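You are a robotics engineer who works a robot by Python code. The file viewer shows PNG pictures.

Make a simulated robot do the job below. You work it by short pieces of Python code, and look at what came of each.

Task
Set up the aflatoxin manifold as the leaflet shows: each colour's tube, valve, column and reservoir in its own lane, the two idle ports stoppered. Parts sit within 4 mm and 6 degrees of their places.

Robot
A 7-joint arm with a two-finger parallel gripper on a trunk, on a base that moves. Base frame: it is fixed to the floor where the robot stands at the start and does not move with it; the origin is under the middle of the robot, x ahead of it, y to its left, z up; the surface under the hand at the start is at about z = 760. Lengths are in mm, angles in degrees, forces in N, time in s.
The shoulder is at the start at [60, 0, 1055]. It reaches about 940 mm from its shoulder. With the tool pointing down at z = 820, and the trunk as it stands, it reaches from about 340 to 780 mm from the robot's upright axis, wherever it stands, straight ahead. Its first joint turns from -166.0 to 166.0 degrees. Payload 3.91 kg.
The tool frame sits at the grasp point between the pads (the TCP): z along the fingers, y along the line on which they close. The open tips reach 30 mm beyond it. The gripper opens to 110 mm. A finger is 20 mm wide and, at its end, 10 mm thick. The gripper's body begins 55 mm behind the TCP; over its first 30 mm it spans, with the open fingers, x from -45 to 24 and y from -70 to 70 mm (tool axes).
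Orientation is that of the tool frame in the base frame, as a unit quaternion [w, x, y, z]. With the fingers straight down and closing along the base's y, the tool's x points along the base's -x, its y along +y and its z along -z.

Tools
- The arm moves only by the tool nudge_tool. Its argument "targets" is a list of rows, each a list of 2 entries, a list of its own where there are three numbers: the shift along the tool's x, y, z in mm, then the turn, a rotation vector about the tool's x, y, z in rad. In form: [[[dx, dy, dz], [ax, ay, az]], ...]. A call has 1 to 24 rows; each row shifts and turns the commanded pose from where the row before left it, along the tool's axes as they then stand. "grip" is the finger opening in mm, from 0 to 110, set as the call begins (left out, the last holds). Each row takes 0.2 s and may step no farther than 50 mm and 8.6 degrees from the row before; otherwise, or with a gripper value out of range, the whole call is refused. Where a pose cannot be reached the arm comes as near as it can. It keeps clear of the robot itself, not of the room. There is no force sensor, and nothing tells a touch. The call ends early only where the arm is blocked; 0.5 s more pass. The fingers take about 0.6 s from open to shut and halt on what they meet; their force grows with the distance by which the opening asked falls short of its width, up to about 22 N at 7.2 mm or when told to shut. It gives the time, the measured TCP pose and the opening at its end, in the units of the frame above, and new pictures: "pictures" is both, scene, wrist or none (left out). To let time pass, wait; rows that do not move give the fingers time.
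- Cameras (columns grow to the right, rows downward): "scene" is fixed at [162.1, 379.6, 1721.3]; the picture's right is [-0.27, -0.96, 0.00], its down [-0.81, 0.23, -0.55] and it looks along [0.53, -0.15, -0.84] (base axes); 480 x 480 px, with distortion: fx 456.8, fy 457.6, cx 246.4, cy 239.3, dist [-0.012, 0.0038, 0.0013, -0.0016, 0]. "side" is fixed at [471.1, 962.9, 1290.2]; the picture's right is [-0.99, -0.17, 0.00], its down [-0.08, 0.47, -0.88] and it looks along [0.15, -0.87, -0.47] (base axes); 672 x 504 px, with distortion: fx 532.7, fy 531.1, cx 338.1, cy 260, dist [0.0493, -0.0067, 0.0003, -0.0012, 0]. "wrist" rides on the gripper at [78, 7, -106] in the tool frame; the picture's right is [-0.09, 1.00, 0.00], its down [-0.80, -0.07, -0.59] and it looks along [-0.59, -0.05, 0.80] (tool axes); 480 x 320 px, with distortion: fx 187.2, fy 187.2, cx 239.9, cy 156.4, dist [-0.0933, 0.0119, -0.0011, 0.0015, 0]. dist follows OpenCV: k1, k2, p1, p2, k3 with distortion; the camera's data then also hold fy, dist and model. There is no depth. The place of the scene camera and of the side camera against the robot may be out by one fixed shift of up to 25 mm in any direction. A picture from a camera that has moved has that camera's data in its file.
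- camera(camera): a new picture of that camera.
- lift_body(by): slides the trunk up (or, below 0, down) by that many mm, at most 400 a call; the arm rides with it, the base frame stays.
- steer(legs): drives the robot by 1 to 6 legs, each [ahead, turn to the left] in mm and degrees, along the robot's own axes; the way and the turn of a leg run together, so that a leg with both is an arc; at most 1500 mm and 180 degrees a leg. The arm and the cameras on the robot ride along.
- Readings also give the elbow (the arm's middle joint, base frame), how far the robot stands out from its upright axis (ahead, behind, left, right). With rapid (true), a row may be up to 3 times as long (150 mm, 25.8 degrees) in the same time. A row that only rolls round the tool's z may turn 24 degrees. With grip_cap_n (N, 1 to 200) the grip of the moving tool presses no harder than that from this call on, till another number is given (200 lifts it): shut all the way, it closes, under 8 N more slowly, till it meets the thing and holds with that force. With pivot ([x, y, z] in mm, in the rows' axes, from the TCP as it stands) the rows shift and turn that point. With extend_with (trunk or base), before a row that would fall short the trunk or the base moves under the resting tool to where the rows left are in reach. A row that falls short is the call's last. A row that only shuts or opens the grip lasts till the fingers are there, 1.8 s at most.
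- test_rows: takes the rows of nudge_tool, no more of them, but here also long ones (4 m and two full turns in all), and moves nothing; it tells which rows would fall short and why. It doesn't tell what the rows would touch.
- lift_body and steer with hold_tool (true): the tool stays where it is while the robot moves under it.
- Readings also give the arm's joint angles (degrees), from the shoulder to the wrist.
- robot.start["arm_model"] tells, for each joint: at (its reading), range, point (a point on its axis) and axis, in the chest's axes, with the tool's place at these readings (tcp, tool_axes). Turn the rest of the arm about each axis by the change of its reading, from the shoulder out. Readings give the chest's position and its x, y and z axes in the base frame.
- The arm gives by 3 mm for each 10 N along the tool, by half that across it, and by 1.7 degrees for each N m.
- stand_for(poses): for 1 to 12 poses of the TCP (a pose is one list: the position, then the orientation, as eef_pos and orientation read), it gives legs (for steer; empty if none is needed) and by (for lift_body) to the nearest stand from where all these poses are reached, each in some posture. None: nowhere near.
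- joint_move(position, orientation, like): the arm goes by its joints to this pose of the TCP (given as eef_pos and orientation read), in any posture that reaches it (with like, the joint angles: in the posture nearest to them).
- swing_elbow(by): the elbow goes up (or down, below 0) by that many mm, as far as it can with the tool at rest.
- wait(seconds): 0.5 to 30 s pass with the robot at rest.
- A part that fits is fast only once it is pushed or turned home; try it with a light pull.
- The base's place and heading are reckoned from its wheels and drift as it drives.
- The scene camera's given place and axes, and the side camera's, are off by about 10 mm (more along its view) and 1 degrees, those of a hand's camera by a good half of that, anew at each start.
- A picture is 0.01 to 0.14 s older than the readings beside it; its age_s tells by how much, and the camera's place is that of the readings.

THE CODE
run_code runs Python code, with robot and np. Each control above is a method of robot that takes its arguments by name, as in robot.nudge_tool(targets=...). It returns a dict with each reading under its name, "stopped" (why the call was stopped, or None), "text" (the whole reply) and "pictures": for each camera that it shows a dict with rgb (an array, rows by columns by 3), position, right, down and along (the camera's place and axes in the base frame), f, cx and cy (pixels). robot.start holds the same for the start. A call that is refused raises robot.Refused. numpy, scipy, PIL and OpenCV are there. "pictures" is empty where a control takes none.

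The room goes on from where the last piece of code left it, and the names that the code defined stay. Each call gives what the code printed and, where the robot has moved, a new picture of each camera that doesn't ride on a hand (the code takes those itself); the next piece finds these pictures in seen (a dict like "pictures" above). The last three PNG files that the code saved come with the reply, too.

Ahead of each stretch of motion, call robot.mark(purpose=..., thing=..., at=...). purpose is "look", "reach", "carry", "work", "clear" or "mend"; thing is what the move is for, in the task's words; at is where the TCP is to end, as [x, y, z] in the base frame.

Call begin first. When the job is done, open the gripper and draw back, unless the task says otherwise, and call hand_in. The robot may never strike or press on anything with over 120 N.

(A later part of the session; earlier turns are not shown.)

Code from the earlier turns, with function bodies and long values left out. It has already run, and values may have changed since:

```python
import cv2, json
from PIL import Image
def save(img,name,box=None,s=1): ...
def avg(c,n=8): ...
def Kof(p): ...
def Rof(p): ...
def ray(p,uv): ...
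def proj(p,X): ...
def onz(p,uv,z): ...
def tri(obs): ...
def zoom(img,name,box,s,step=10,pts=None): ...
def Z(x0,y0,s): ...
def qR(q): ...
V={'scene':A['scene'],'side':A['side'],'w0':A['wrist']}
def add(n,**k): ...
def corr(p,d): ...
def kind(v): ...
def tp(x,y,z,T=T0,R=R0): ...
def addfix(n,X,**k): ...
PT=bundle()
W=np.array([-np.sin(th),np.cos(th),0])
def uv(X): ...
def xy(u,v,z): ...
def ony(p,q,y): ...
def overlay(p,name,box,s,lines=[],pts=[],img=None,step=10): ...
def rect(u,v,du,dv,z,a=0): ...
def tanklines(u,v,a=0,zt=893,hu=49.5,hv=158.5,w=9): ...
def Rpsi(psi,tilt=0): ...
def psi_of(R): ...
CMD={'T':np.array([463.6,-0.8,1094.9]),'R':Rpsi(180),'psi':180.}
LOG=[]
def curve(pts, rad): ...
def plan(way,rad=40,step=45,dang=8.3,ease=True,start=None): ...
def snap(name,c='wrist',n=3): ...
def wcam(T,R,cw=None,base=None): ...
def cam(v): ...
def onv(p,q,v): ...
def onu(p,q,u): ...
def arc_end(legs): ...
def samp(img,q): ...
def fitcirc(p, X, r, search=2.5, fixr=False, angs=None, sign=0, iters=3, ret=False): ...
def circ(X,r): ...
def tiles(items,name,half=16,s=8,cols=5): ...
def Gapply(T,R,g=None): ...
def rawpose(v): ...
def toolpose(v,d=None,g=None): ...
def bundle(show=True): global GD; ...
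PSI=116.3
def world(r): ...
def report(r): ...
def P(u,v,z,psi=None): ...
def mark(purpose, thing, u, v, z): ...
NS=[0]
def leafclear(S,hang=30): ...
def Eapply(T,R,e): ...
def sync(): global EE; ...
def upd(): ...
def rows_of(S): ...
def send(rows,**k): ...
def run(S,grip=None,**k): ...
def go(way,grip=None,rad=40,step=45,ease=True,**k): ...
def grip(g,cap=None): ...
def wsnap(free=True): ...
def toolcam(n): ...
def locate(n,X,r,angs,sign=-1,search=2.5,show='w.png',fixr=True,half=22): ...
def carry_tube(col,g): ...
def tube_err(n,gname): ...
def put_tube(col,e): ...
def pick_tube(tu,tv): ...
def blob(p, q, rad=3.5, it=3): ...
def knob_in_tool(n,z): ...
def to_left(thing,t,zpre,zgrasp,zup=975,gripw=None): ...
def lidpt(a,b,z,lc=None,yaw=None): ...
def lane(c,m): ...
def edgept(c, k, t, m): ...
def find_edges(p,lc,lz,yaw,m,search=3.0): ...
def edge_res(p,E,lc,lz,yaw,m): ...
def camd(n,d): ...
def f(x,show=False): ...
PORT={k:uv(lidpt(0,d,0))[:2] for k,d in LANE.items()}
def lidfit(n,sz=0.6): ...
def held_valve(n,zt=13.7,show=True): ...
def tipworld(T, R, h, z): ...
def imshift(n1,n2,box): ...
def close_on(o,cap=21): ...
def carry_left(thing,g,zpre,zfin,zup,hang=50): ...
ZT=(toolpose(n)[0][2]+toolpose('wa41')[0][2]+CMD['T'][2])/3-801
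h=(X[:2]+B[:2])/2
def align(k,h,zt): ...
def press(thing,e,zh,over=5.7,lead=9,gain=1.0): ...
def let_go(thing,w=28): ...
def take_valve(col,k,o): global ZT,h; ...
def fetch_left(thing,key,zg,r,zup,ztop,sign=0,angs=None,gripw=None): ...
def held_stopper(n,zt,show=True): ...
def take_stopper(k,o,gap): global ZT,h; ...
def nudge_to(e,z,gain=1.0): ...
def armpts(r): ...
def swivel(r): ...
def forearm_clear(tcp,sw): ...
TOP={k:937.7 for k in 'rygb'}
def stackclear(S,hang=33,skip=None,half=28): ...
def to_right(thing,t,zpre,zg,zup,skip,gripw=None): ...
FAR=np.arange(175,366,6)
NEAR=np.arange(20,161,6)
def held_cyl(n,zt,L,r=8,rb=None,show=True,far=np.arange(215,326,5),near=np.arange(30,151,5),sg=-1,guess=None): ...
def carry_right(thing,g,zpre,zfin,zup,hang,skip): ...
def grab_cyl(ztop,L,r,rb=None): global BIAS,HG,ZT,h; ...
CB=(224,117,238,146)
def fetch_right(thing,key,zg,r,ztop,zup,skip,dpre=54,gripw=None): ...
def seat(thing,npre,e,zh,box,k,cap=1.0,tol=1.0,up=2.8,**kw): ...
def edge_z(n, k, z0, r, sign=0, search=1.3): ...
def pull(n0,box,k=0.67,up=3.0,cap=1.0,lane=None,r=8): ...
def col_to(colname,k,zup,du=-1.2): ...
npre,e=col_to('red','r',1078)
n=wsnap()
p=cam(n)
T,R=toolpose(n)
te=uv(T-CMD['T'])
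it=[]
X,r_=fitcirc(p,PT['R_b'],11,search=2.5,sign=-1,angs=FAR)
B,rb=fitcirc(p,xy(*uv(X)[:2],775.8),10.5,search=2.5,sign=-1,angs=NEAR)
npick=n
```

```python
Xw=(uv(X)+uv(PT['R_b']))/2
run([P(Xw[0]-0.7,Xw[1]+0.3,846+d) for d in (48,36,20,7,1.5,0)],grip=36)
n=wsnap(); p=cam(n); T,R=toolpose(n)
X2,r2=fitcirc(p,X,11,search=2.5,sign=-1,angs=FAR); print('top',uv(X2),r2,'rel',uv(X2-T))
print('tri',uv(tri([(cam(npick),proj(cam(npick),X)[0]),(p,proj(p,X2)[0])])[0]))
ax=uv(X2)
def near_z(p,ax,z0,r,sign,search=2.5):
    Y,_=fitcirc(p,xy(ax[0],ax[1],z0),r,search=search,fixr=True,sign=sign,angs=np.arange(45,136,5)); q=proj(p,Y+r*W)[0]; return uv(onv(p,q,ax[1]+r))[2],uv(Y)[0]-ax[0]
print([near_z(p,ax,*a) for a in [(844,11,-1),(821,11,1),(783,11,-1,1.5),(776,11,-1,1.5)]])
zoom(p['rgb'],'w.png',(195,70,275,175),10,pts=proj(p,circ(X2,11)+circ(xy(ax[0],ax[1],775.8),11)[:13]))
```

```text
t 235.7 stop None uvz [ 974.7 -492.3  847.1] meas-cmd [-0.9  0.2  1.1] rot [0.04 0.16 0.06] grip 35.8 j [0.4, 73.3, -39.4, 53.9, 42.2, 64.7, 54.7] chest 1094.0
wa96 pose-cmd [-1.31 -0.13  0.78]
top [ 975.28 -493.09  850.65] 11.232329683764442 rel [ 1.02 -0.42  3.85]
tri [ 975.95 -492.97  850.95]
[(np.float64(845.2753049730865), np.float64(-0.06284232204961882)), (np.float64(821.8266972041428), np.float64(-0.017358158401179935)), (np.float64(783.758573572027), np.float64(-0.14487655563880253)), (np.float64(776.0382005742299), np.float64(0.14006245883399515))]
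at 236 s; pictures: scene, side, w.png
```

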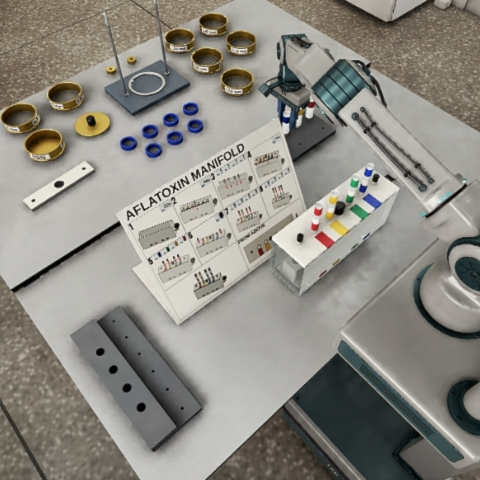

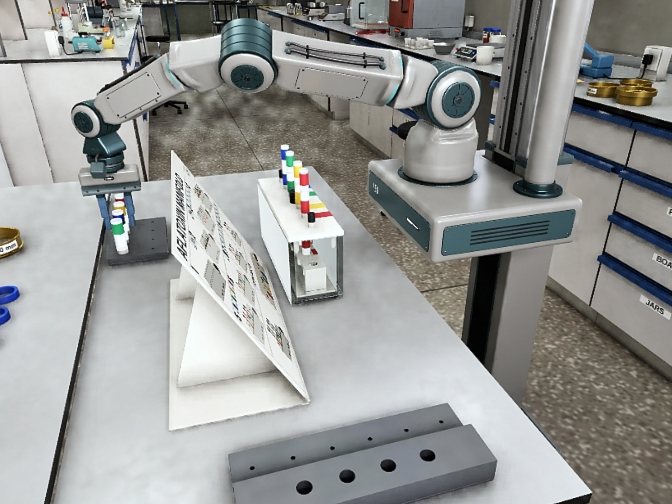

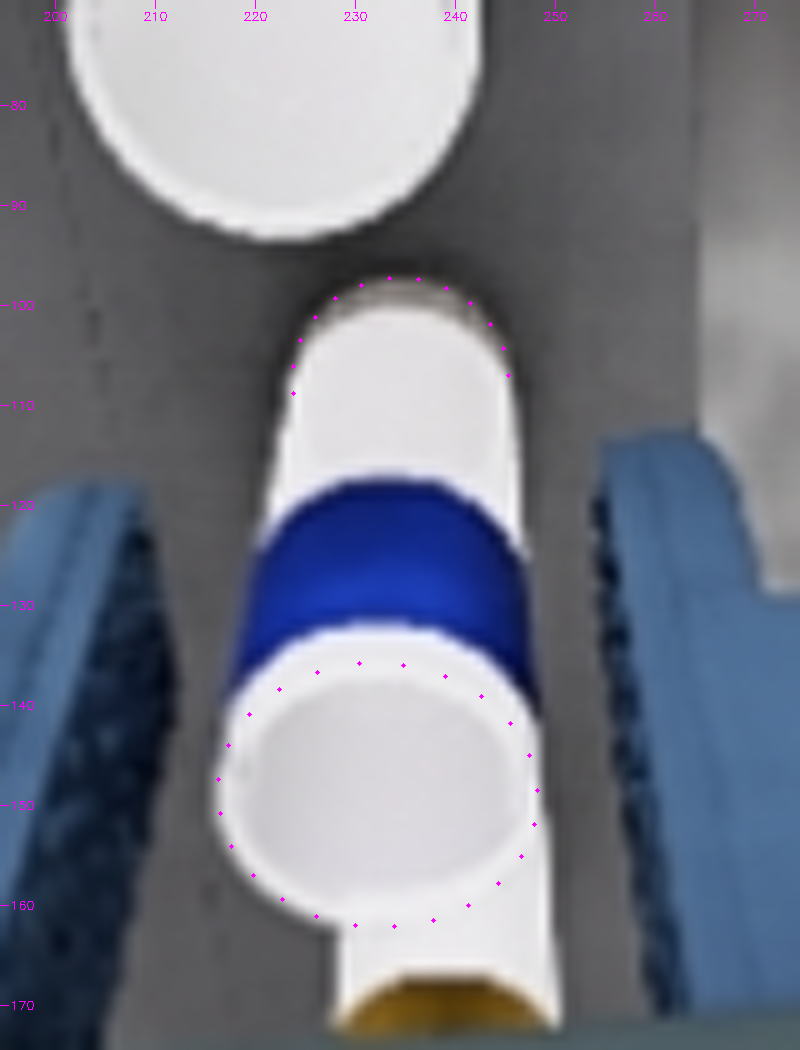

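```python
def held_res(n,zt,show=True,base=True):
    tc=toolcam(n); out=[]; g=np.zeros(3)
    for d,sg,sr in [(5.5,1,2.4),(29,0,1.8),(74.8,-1,1.3)][:3 if base else 2]:
        Y,_=fitcirc(tc,[g[0],g[1],-zt-d],11,search=sr,fixr=True,sign=(0 if d<50 else -1),angs=np.arange(40,141,5)); g=Y; out.append(uv(Y))
    print('rings',[o.round(2).tolist() for o in out])
    if show: tiles([(tc,xy(0,0,-zt-25),[circ(xy(*o),11)[:13] for o in out],n)],'t.png',half=40,s=8)
    return np.array(out)
def grab_res():
    global ZT,h,RG
    nb='wa%d'%NS[0]; ZT=(toolpose(nb)[0][2]+CMD['T'][2])/2-850.8; print('ZT',ZT)
    r0=held_res(nb,ZT,show=False); R=toolpose(nb)[1]; assert np.abs(r0[0,:2]).max()<2.8
    close_on(r0[0]); n=wsnap(False); assert 19<LOG[-1][1]['grip_width']<22.6
    RG=held_res(n,ZT); d=RG-r0; tilt=-uv(R@np.array([0,0,1.]))[:2]
    x0=np.mean([r0[i,:2]+tilt*(85-dd) for i,dd in enumerate((5.5,29))],0)
    h=x0+np.polyval(np.polyfit([5.5,29,74.8],d[:,1],1),85)*np.array([0,1]); h[0]=RG[:,0].mean(); print('h',h)
def carry_res(colname,k,du=-1.2,gap=19):
    c=uv(CMD['T']); s0=P(c[0],c[1],c[2]+5); g=PORT[k]-h+np.array([du,-0.2]); zh=994.6+75.3+ZT; zpre=zh+gap; zup=zpre+22
    way=[P(c[0],c[1],c[2]+45),P(c[0]-70,c[1]-(20 if c[1]>-470 else 0),950),P(790,min(c[1]+25,-470),zup-35)]; rad=[22,50,70]
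    if g[1]>-360: way+=[P(715,g[1]-25,zup)]; rad+=[50]
    way+=[P(g[0],g[1],zup),P(g[0],g[1],zpre+5)]; rad+=[15]
    S=np.vstack([s0,plan(way,rad=rad,step=42,start=s0),P(g[0],g[1],zpre+1.5),P(g[0],g[1],zpre)])
    cl=leafclear(S,85),stackclear(S,85,skip=k,half=27),min(forearm_clear(uv(s[:3]),35) for s in S); print(len(S),cl); assert cl[0]>25 and cl[1]>8 and cl[2]>85 and len(S)<=24
    mark('carry',colname+' reservoir',g[0],g[1],zh); run(S,grip_cap_n=200)
    n=wsnap(); T,R=lidfit(n); held_res(n,ZT,base=False)
    tip=tipworld(T,R,h,ZT+83); e=PORT[k]-tip[:2]; print('tip',tip,'err',e,'cmd',uv(CMD['T']))
    overlay(V[n]['fitcam'],'w.png',(175,10,295,175),6,[circ(xy(*PORT[j],994.6),8) for j in 'rygb' if TOP[j]<1000]); return n,e
grab_res()
npre,e=carry_res('blue','b',du=-0.8,gap=26)
snap('sideA','side',6); zoom(V['sideA']['rgb'],'d.png',(258,85,328,185),10,step=10)
```

```text
ZT -4.388462106618817
rings [[1.13, -0.22, -1.11], [1.21, -0.25, -24.61], [1.39, -0.25, -70.41]]
t 236.3 stop None uvz [ 974.9 -492.3  847. ] meas-cmd [-0.7  0.2  1. ] rot [-0.06  0.1   0.06] grip 21.4 j [0.4, 73.3, -39.4, 53.9, 42.2, 64.6, 54.7] chest 1094.0
wa97 pose-cmd [-1.16 -0.14  0.68]
rings [[0.07, -0.39, -1.11], [0.14, -0.33, -24.61], [0.19, -0.27, -70.41]]
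h [ 0.13 -0.17]
16 (82, 27, 134)
t 239.8 stop None uvz [ 627.9 -385.  1091.5] meas-cmd [ 1.5 -0.1 -0. ] rot [-0.12  0.2   0.06] grip 21.4 j [-53.5, -8.0, -65.2, 130.2, -9.1, 53.7, 83.7] chest 1094.4
wa98 pose-cmd [ 0.76  0.11 -1.07]
wa98 edges 55 rms 0.21 d [ 1.27 -1.09  1.31 -0.02  0.   -0.02] tcp [ 628.44 -385.91 1091.73] tcp-cmd [ 2.03 -0.98  0.24]
rings [[0.13, -0.52, -1.11], [0.14, -0.44, -24.61]]
tip [ 628.32 -386.1  1013.12] err [-1.01  1.2 ] cmd [ 626.4  -384.93 1091.49]
at 240 s; pictures: scene, side, t.png, w.png, d.png
```

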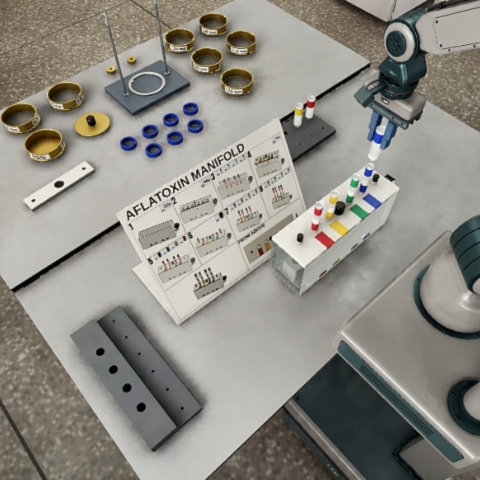

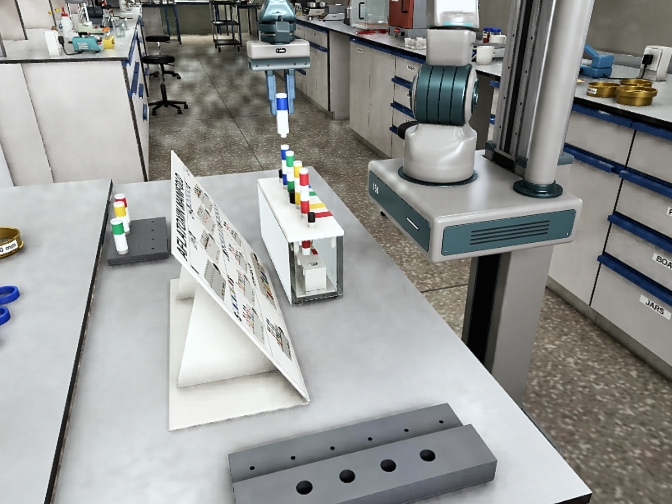

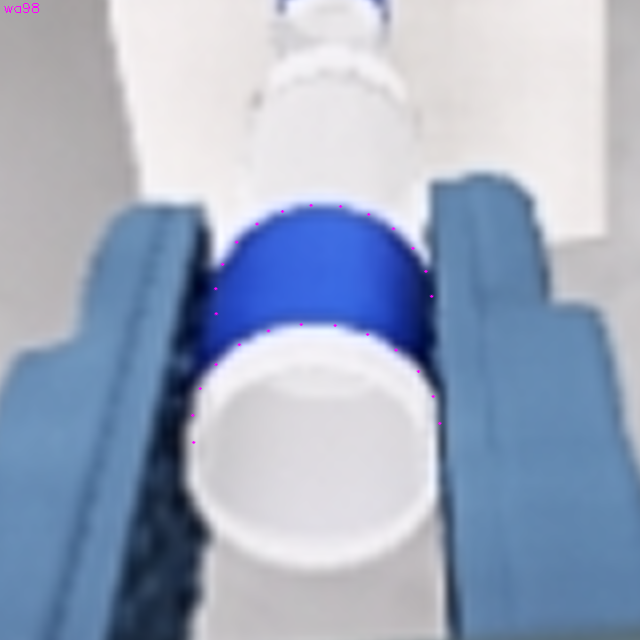

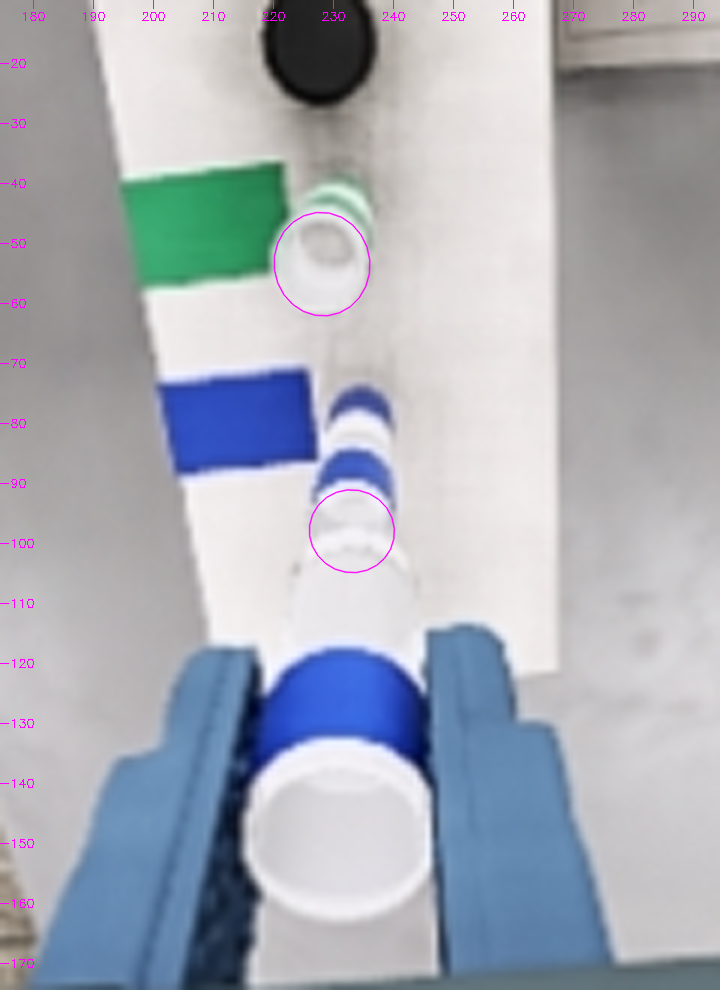

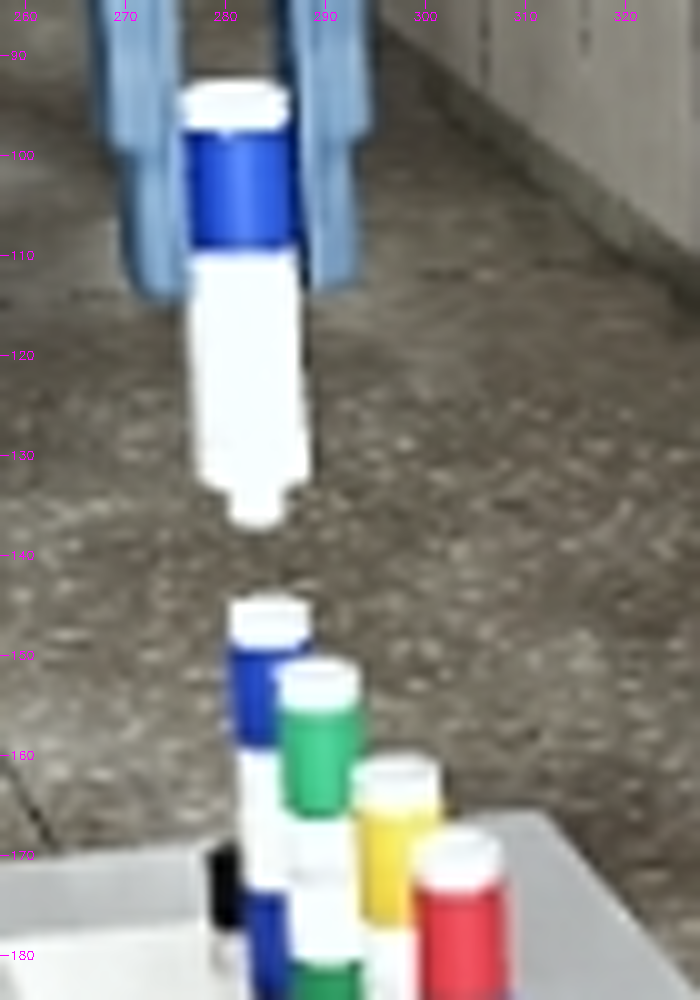

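```python
def col_err(n,k,show=True):
    p=V[n]['fitcam']; T,R=V[n]['fit']
    Y,_=fitcirc(p,xy(*PORT[k],988.0),8,search=1.8,fixr=True,sign=0,angs=np.arange(30,151,5))
    Y2,_=fitcirc(p,xy(*PORT[k],966.5),8,search=1.6,fixr=True,sign=0,angs=np.arange(30,151,5))
    tip=tipworld(T,R,h,ZT+83); print('band top',uv(Y)[:2]-PORT[k],'band bottom',uv(Y2)[:2]-PORT[k],'tip',tip)
    e=(uv(Y)[:2]*0.6+PORT[k]*0.4)-tip[:2]; print('err',e)
    if show: tiles([(p,Y,[circ(Y,8)[:13],circ(Y2,8)[:13]],n)],'t.png',half=24,s=12)
    return e
e=col_err(npre,'b')
zh=994.6+75.3+ZT
c=uv(CMD['T']); run([P(c[0]+0.85*e[0],c[1]+0.7*e[1],z) for z in (c[2]-5,zh+14.5,zh+12.5)])
npre=wsnap(); lidfit(npre); e=col_err(npre,'b')
snap('sideA','side',6); zoom(V['sideA']['rgb'],'d.png',(265,115,305,165),18,step=5)
```

```text
band top [-0.1  -0.21] band bottom [-0.1 -0.3] tip [ 628.32 -386.1  1013.12]
err [-1.07  1.08]
t 240.8 stop None uvz [ 625.9 -385.4 1077.9] meas-cmd [ 0.4 -1.3 -0.1] rot [0.04 0.16 0.06] grip 21.4 j [-54.0, -5.6, -67.1, 131.7, -6.7, 50.8, 81.0] chest 1094.4
wa99 pose-cmd [ 0.33 -0.2  -0.34]
wa99 edges 57 rms 0.22 d [ 1.26 -0.93  1.15 -0.01  0.   -0.02] tcp [ 627.09 -385.3  1078.82] tcp-cmd [ 1.59 -1.12  0.82]
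band top [-0.04 -0.45] band bottom [-0.   -0.28] tip [ 627.04 -385.49 1000.21]
err [0.25 0.32]
at 241 s; pictures: scene, side, t.png, d.png
```

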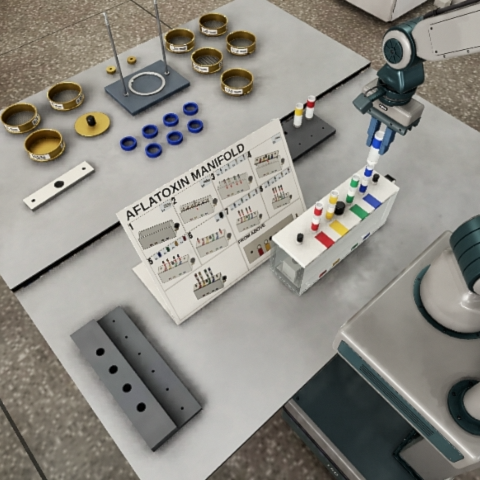

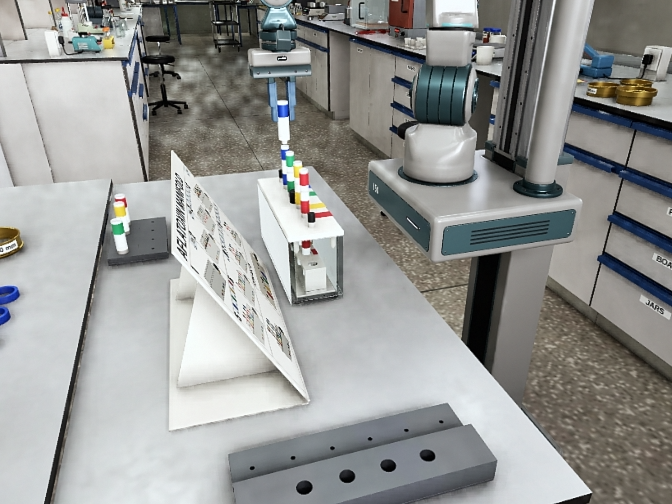

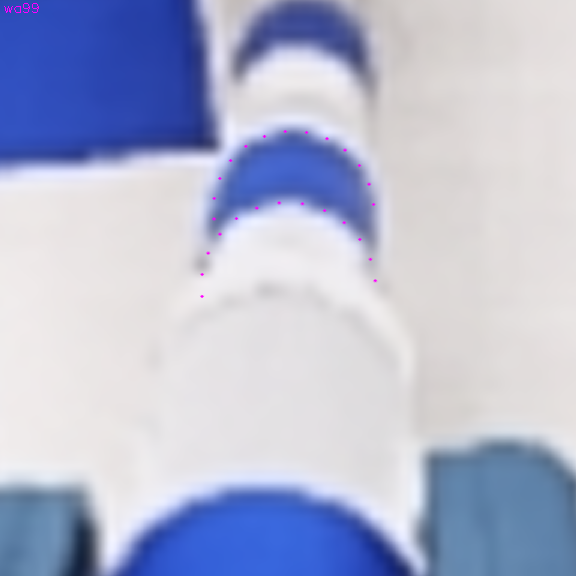

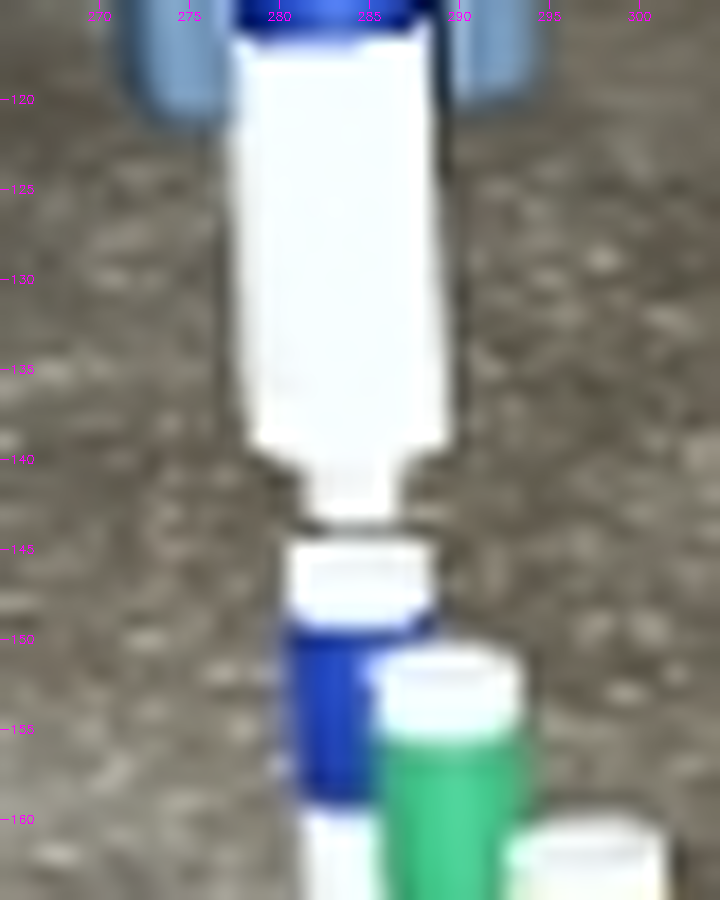

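```python
RB=(221,113,243,142)
n0=press('blue reservoir',e,zh,over=5.5,lead=11,gain=0.8)
s=imshift(npre,n0,RB); print('slip',s,'above expected home by',V[n0]['fit'][0][2]+s[0][1]/0.68-zh, 'by reading',toolpose(n0)[0][2]-zh)
snap('sideA','side',6); zoom(V['sideA']['rgb'],'d.png',(265,100,305,165),16,step=5)
overlay(V[n0]['fitcam'],'w.png',(195,60,275,175),8)
```

```text
t 243.2 stop None uvz [ 625.9 -383.3 1063.9] meas-cmd [ 0.2  0.6 -1.3] rot [ 0.2   0.12 -0.04] grip 21.4 j [-54.3, -2.5, -69.0, 132.9, -3.0, 48.1, 76.9] chest 1094.2
wa100 pose-cmd [ 0.47  0.36 -0.93]
wa100 edges 57 rms 0.2 d [ 0.95 -1.38  2.68 -0.01  0.   -0.02] tcp [ 627.14 -384.94 1066.96] tcp-cmd [ 1.43 -1.02  1.75]
slip (array([0.02, 0.01]), 1.0) above expected home by 1.4679919897344007 by reading -1.226523061530088
at 243 s; pictures: scene, side, d.png, w.png
```

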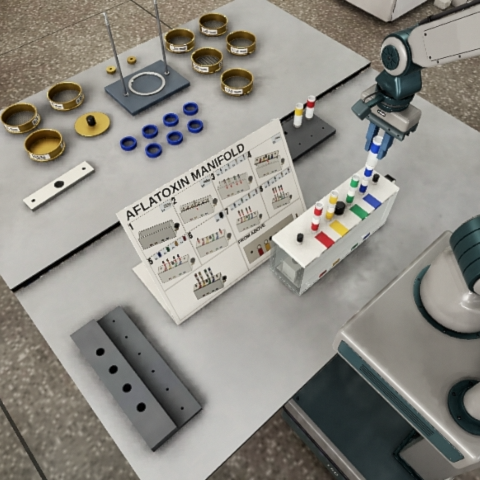

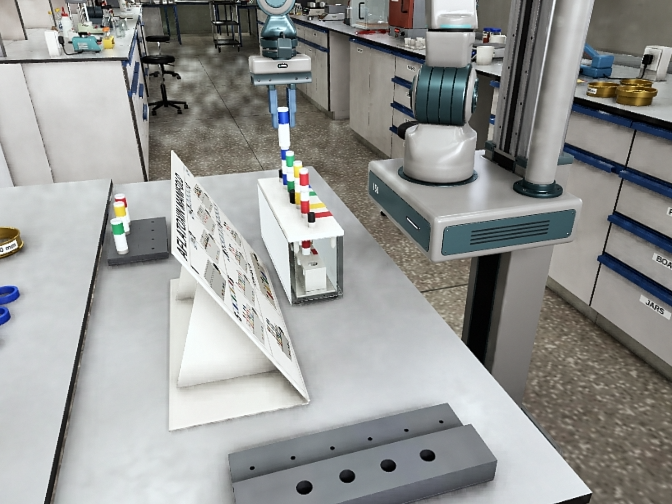

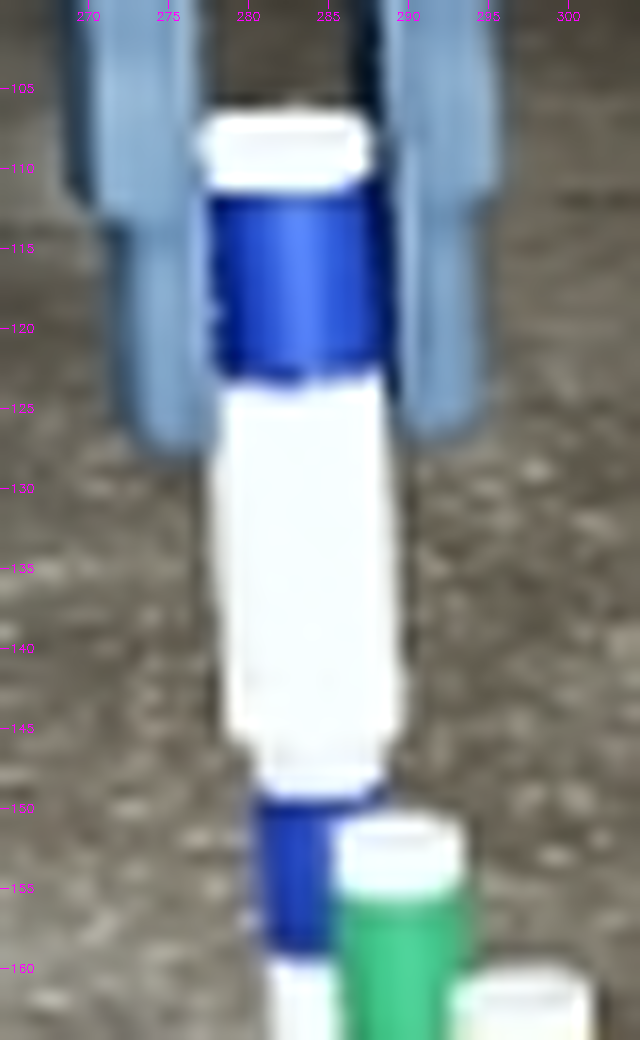

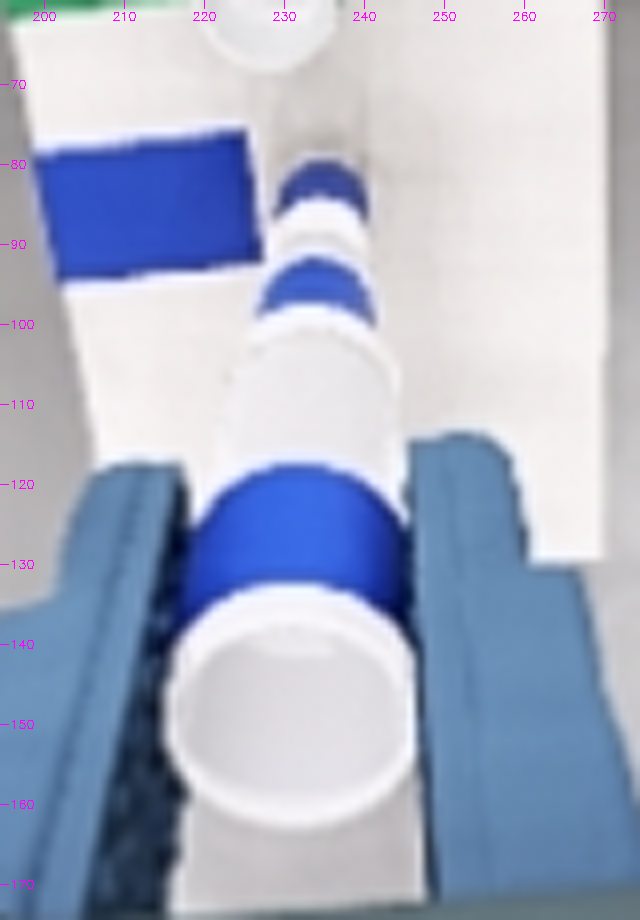

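```python
def side_band(n,k,z,r):
    # row of a band's edge in a side picture
    p=cam(n); q=proj(p,xy(PORT[k][0]+2.0,PORT[k][1]+r,z))[0]; ys=np.arange(-4,4.01,0.1); prof=np.mean([samp(p['rgb'],np.stack([np.full_like(ys,q[0]+dx),q[1]+ys],1)) for dx in(-1.5,-0.75,0,0.75,1.5)],0)
    G=np.linalg.norm(np.gradient(prof,axis=0),axis=1); j=G.argmax(); w=np.clip(G-0.5*G[j],0,None)*(np.abs(ys-ys[j])<1.6); return q[1]+(w*ys).sum()/w.sum()
def stack_rows(n,k): return np.array([side_band(n,k,1063.5,11),side_band(n,k,1040,11),side_band(n,k,988,8)])
def pull_res(n0,k,up=3.0):
    snap('sideA','side',6); c=uv(CMD['T'])
    run([P(c[0],c[1],c[2]+d) for d in (0,up/2,up)],grip_cap_n=1.0)
    n=wsnap(False); lidfit(n,sz=3); snap('sideB','side',6)
    a,b=stack_rows('sideA',k),stack_rows('sideB',k); rise=(a-b)/0.49; print('rows',a,b,'rise in mm: reservoir',rise[:2],'column',rise[2],'in the fingers',imshift(n0,n,RB),'column in wrist view',imshift(n0,n,(225,86,243,100)))
    print('lid corners',imshift('sideA','sideB',(252,172,270,190)),imshift('sideA','sideB',(326,222,346,240)))
    Image.fromarray(np.hstack([cv2.resize(V[v]['rgb'][95:200,262:322],None,fx=9,fy=9,interpolation=cv2.INTER_CUBIC) for v in('sideA','sideB')])).save('d.png')
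    return rise
rise=pull_res(n0,'b')
```

```text
t 244.2 stop None uvz [ 626.  -384.4 1067. ] meas-cmd [ 0.3 -0.4 -1.2] rot [ 0.04  0.16 -0.04] grip 21.8 j [-54.2, -3.2, -68.4, 132.6, -4.0, 48.8, 78.0] chest 1094.4
wa101 pose-cmd [-0.57 -0.23 -0.54]
wa101 edges 56 rms 0.2 d [ 2.16 -0.7  -0.21  0.   -0.01  0.02] tcp [ 627.3  -384.85 1067.47] tcp-cmd [ 1.59 -0.93 -0.75]
rows [111.49 123.63 149.45] [110.34 122.44 148.27] rise in mm: reservoir [2.34 2.44] column 2.4010941586501926 in the fingers (array([ 0.02, -0.12]), 0.998) column in wrist view (array([ 0.13, -0.35]), 0.985)
lid corners (array([ 0.2 , -0.74]), 0.937) (array([ 0.02, -0.04]), 0.999)
at 244 s; pictures: scene, side, d.png
```

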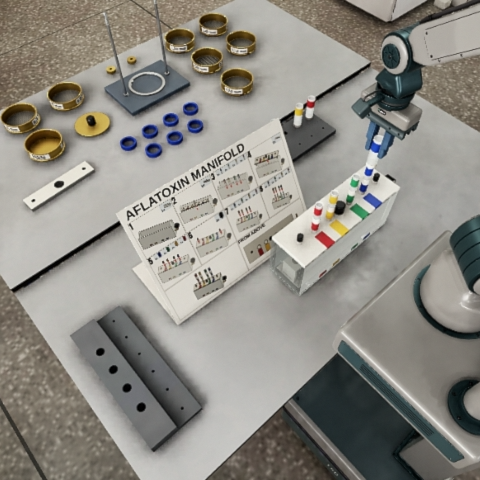

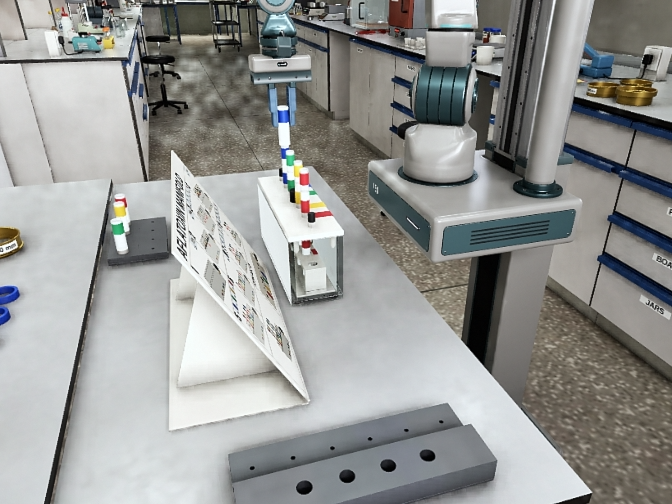

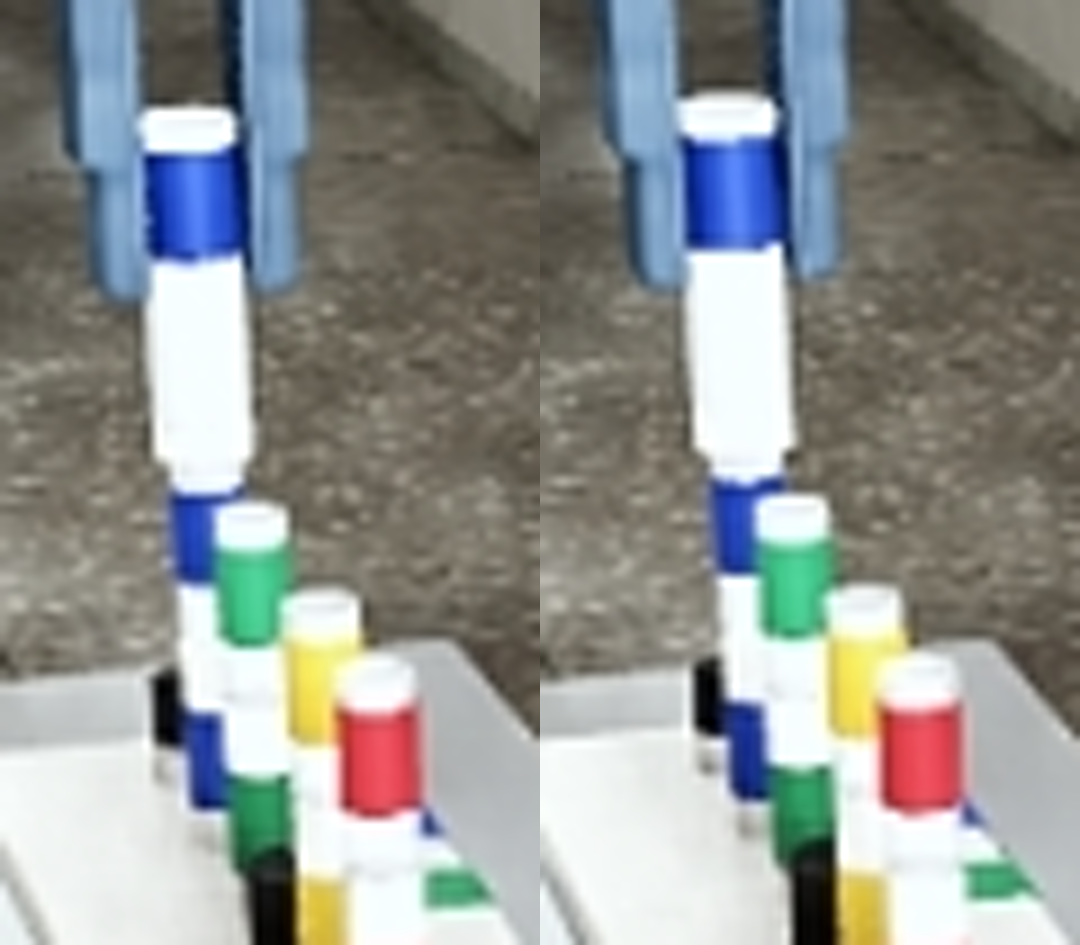

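```python
c=uv(CMD['T']); run([P(c[0],c[1],c[2]-3.2)])
let_go('blue reservoir',36); TOP['b']=1069.5
def fetch_res(colname,key,skip):
    t=uv(PT[key])+np.array([-0.3,0,0]); c=uv(CMD['T']); zpre=900
    way=[P(c[0],c[1],1135)]; rad=[25]
    if c[1]>-360: way+=[P(c[0]+110,c[1]-40,1125)]; rad+=[50]
    way+=[P(830,min(t[1]+20,-465),1050),P(t[0]-8,t[1],zpre+65),P(t[0],t[1],zpre+8)]; rad+=[70,40]
    S=np.vstack([plan(way,rad=rad,step=45),P(t[0],t[1],zpre+2),P(t[0],t[1],zpre)]); Sx=np.vstack([np.r_[CMD['T'],PSI],S])
    cl=leafclear(S),stackclear(Sx,skip=skip,half=32),min(forearm_clear(uv(s[:3]),35) for s in S); print(len(S),cl); assert cl[0]>30 and cl[1]>10 and cl[2]>85
    own=[uv(s[:3]) for s in S if uv(s[:3])[2]<1108 and np.linalg.norm(uv(s[:3])[:2]-c[:2])<60]; assert all(np.linalg.norm(s[:2]-c[:2])<1.5 for s in own),own
    mark('reach',colname+' reservoir',t[0],t[1],846); run(S)
    n=wsnap(); p=cam(n); T,R=toolpose(n); te=uv(T-CMD['T'])
    X,r_=fitcirc(p,PT[key],11.1,search=2.8,sign=-1,angs=FAR,fixr=True); Xw=uv(X); print('top',Xw,'tracking',te)
    zoom(p['rgb'],'w2.png',(190,70,290,175),6,pts=proj(p,circ(X,11)))
    assert np.abs(Xw[:2]-uv(PT[key])[:2]).max()<2.8
    Xm=(Xw+uv(PT[key]))/2
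    run([P(Xm[0]-0.3-0.3*te[0],Xm[1]-0.4*te[1],846+d) for d in (47,33,19,7,1.5,0)]); wsnap()
fetch_res('green','R_g','b')
grab_res()
npre,e=carry_res('green','g',du=-1.5,gap=15)
e=col_err(npre,'g')
```

```text
t 244.7 stop None uvz [ 625.7 -383.8 1065.7] meas-cmd [-0.   0.1  0.7] rot [-0.12  0.2  -0.04] grip 21.8 j [-54.2, -2.3, -68.9, 132.8, -2.9, 48.3, 76.9] chest 1094.5
t 245.2 stop None uvz [ 625.7 -384.  1065.7] meas-cmd [-0.  -0.1  0.7] rot [ 0.04  0.16 -0.14] grip 35.5 j [-54.1, -2.3, -68.9, 132.8, -2.9, 48.3, 76.8] chest 1094.4
15 (95, 44, 145)
t 248.6 stop None uvz [ 978.4 -442.5  899.5] meas-cmd [ 1.8  0.5 -0.5] rot [ 0.13  0.22 -0.14] grip 35.5 j [-5.6, 67.1, -40.9, 58.8, 40.9, 67.0, 57.7] chest 1093.6
wa102 pose-cmd [ 0.82 -0.29  0.37]
top [ 976.65 -442.88  850.6 ] tracking [ 0.82 -0.29  0.37]
t 250.1 stop None uvz [ 978.2 -443.7  846.2] meas-cmd [ 2.  -0.9  0.2] rot [ 0.04  0.16 -0.14] grip 35.5 j [-5.4, 72.2, -40.7, 58.4, 44.2, 63.1, 56.5] chest 1097.8
wa103 pose-cmd [ 1.06 -1.53  0.12]
ZT -4.743000967462763
rings [[-0.26, 1.27, -0.76], [-0.04, 1.32, -24.26], [0.05, 1.11, -70.06]]
t 251.0 stop None uvz [ 976.7 -442.1  846.8] meas-cmd [ 1.  -0.5  0.8] rot [-0.06  0.1  -0.14] grip 21.6 j [-5.6, 72.1, -40.8, 58.7, 44.1, 62.9, 56.5] chest 1097.8
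wa104 pose-cmd [ 0.57 -1.02 -0.28]
rings [[0.05, 0.75, -0.76], [0.27, 0.75, -24.26], [0.31, 0.78, -70.06]]
h [0.21 0.87]
17 (63, 13, 112)
t 254.9 stop None uvz [ 625.2 -339.9 1081.5] meas-cmd [-0.3 -0.   1.3] rot [ 0.04  0.16 -0.14] grip 21.6 j [-59.4, -9.3, -62.6, 132.9, -10.5, 52.1, 93.3] chest 1094.4
wa105 pose-cmd [-0.88 -0.57  1.23]
wa105 edges 60 rms 0.23 d [ 1.79 -0.7   0.89 -0.   -0.   -0.01] tcp [ 626.37 -341.1  1082.3 ] tcp-cmd [ 0.91 -1.27  2.12]
rings [[0.12, 0.65, -0.76], [0.11, 0.61, -24.26]]
tip [ 626.47 -340.12 1004.04] err [0.72 1.37] cmd [ 625.46 -339.83 1080.18]
band top [-0.05  0.1 ] band bottom [ 0.08 -0.02] tip [ 626.47 -340.12 1004.04]
err [0.69 1.43]
at 255 s; pictures: scene, side, w2.png, w.png, t.png
```

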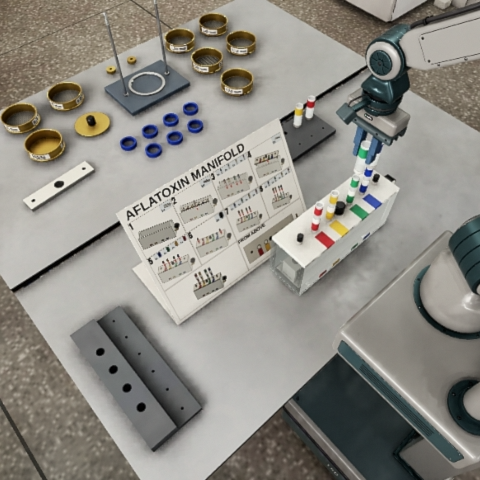

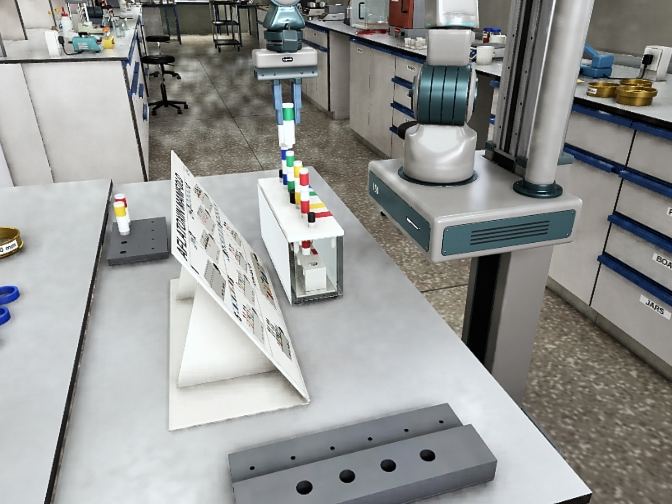

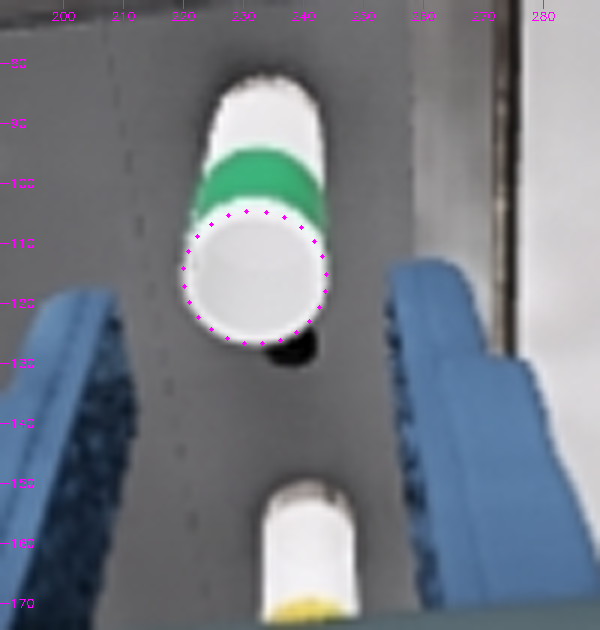

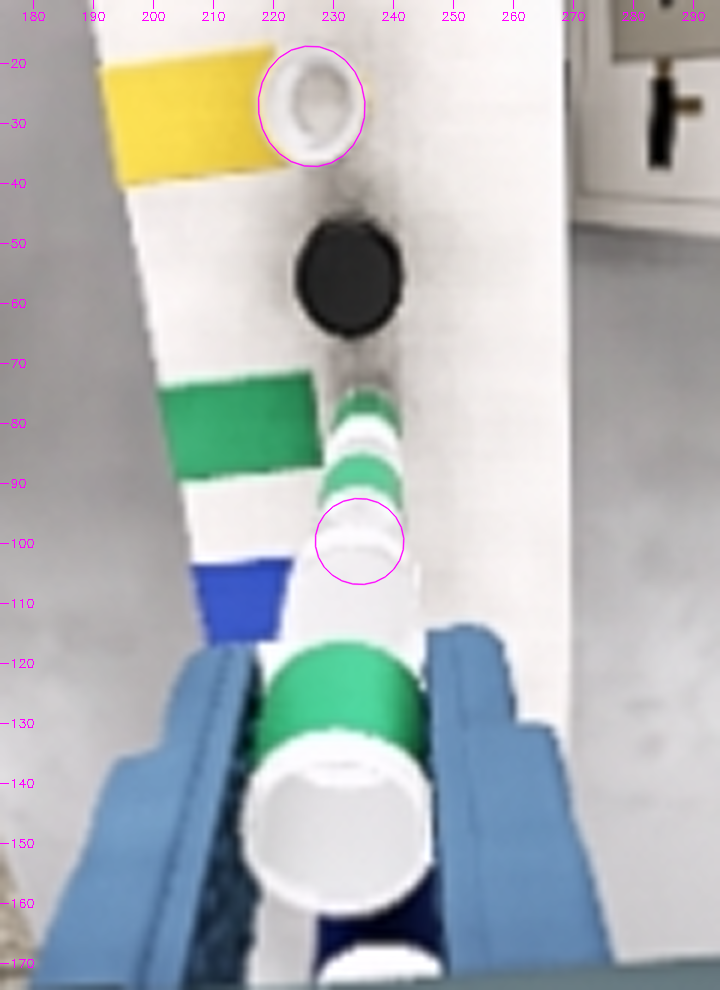

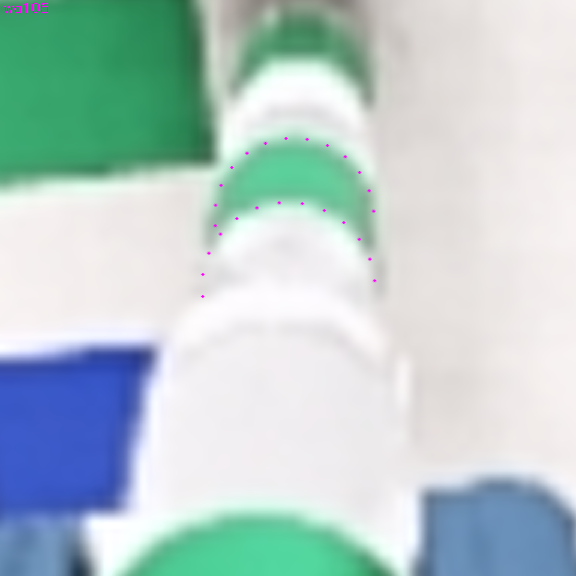

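```python
def seat_res(colname,k,npre,e,gain=0.9):
    zh=1069.0+ZT
    n0=press(colname+' reservoir',e,zh,over=5.7,lead=13,gain=gain)
    s=imshift(npre,n0,RB); snap('sideA','side',6); a=stack_rows('sideA',k); p=cam('sideA')
    zs=[uv(onv(p,(proj(p,xy(PORT[k][0]+2,PORT[k][1]+r,z))[0][0],row),PORT[k][1]+r))[2] for row,r,z in zip(a,(11,11,8),(1063.5,1040,988))]
    print('slip',s,'above home by reading',toolpose(n0)[0][2]+s[0][1]/0.68-zh,'band heights',np.round(zs,1),'reservoir over column',round(zs[1]-zs[2],1))
    assert toolpose(n0)[0][2]+s[0][1]/0.68-zh<1.8
    rise=pull_res(n0,k,2.8); assert rise[:2].mean()-rise[2]<0.9
    if rise[2]>0.7:
        c=uv(CMD['T']); run([P(c[0],c[1],c[2]-min(rise[2]+0.8,3))])
p=cam('sideA'); zs=[uv(onv(p,(proj(p,xy(PORT['b'][0]+2,PORT['b'][1]+r,z))[0][0],row),PORT['b'][1]+r))[2] for row,r,z in zip([111.49,123.63,149.45],(11,11,8),(1063.5,1040,988))]; print('blue',np.round(zs,1),zs[1]-zs[2])
seat_res('green','g',npre,e)
```

```text
blue [1064.5 1040.9  988.1] 52.783700195842584
t 257.6 stop None uvz [ 627.9 -337.7 1065.8] meas-cmd [1.9 0.9 1.8] rot [ 0.13  0.22 -0.14] grip 21.6 j [-60.3, -5.1, -65.5, 134.0, -6.1, 48.6, 88.7] chest 1094.0
wa106 pose-cmd [1.21 0.8  1.91]
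wa106 edges 63 rms 0.18 d [ 0.92 -0.77  0.04 -0.01 -0.01 -0.04] tcp [ 628.21 -338.51 1065.9 ] tcp-cmd [2.13 0.03 1.94]
slip (array([-0.06,  0.09]), 0.996) above home by reading 1.7415861505578505 band heights [1064.3 1040.5  988.5] reservoir over column 51.9
t 258.4 stop None uvz [ 627.4 -337.5 1066.3] meas-cmd [ 1.3  1.  -0.5] rot [-0.22  0.13 -0.04] grip 21.9 j [-60.0, -6.0, -64.5, 134.3, -7.5, 48.6, 90.3] chest 1094.3
wa107 pose-cmd [ 0.38  0.99 -0.33]
wa107 edges 62 rms 0.17 d [ 0.55 -0.98  0.71 -0.01 -0.   -0.06] tcp [ 627.02 -338.53 1067.13] tcp-cmd [0.93 0.01 0.37]
rows [116.82 129.5  155.67] [116.75 129.4  155.62] rise in mm: reservoir [0.14 0.2 ] column 0.10205675573546132 in the fingers (array([ 0.09, -0.53]), 0.992) column in wrist view (array([ 0.3 , -0.63]), 0.977)
lid corners (array([ 0.02, -0.02]), 0.998) (array([ 0.01, -0.03]), 1.0)
at 258 s; pictures: scene, side, d.png
```

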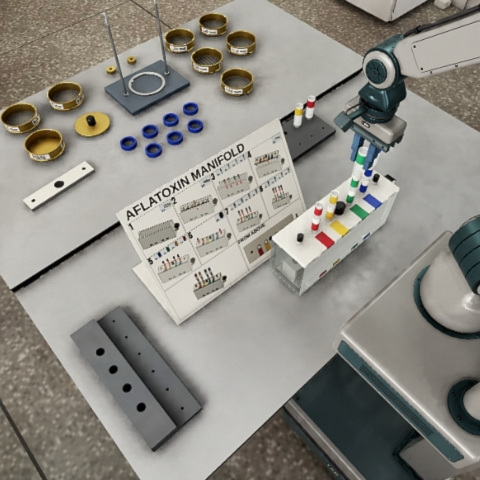

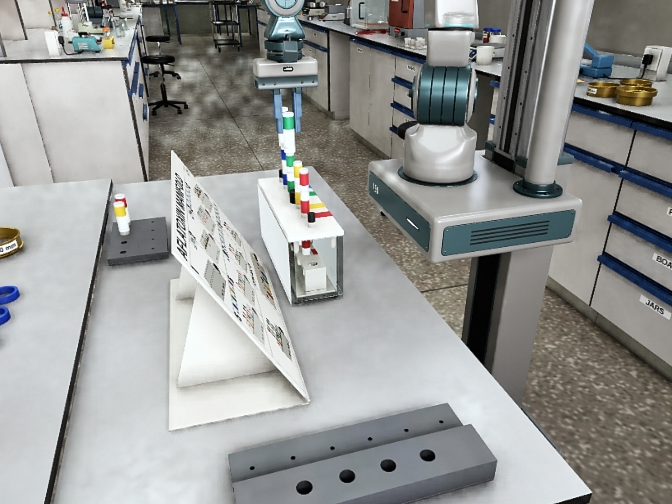

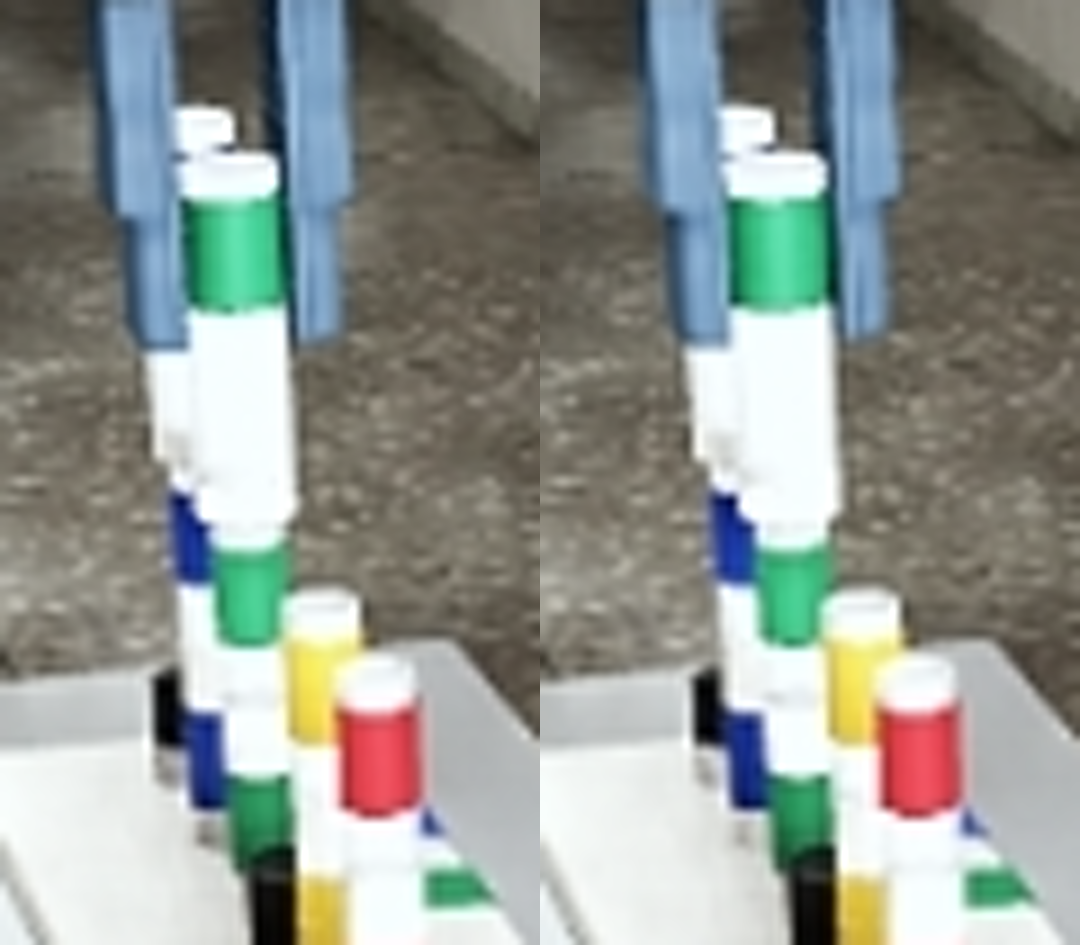

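```python
rise=pull_res('wa%d'%NS[0],'g',2.2); assert rise[:2].mean()-rise[2]<0.9
if rise[2]>0.7:
    c=uv(CMD['T']); run([P(c[0],c[1],c[2]-min(rise[2]+0.8,3))])
let_go('green reservoir',36); TOP['g']=1069.5
```

```text
t 259.5 stop None uvz [ 626.2 -337.6 1070.2] meas-cmd [0.1 1.  1.2] rot [-0.22  0.13 -0.04] grip 21.9 j [-59.7, -6.6, -63.9, 134.0, -8.1, 49.2, 90.9] chest 1094.4
wa108 pose-cmd [0.07 0.72 0.72]
wa108 edges 59 rms 0.17 d [ 0.87 -0.46  0.72 -0.   -0.01 -0.07] tcp [ 627.03 -338.28 1070.4 ] tcp-cmd [0.94 0.26 1.44]
rows [116.75 129.4  155.62] [116.75 129.4  155.63] rise in mm: reservoir [ 0.01 -0.01] column -0.00684843512787285 in the fingers (array([ 0.31, -1.49]), 0.99) column in wrist view (array([ 0.11, -0.67]), 0.982)
lid corners (array([-0.03, -0.06]), 0.974) (array([-0.02,  0.03]), 0.999)
t 260.1 stop None uvz [ 626.3 -337.5 1070.3] meas-cmd [0.2 1.  1.3] rot [-0.26 -0.02 -0.04] grip 35.8 j [-59.8, -6.6, -64.0, 134.0, -8.0, 49.2, 90.9] chest 1094.4
at 260 s; pictures: scene, side, d.png
```

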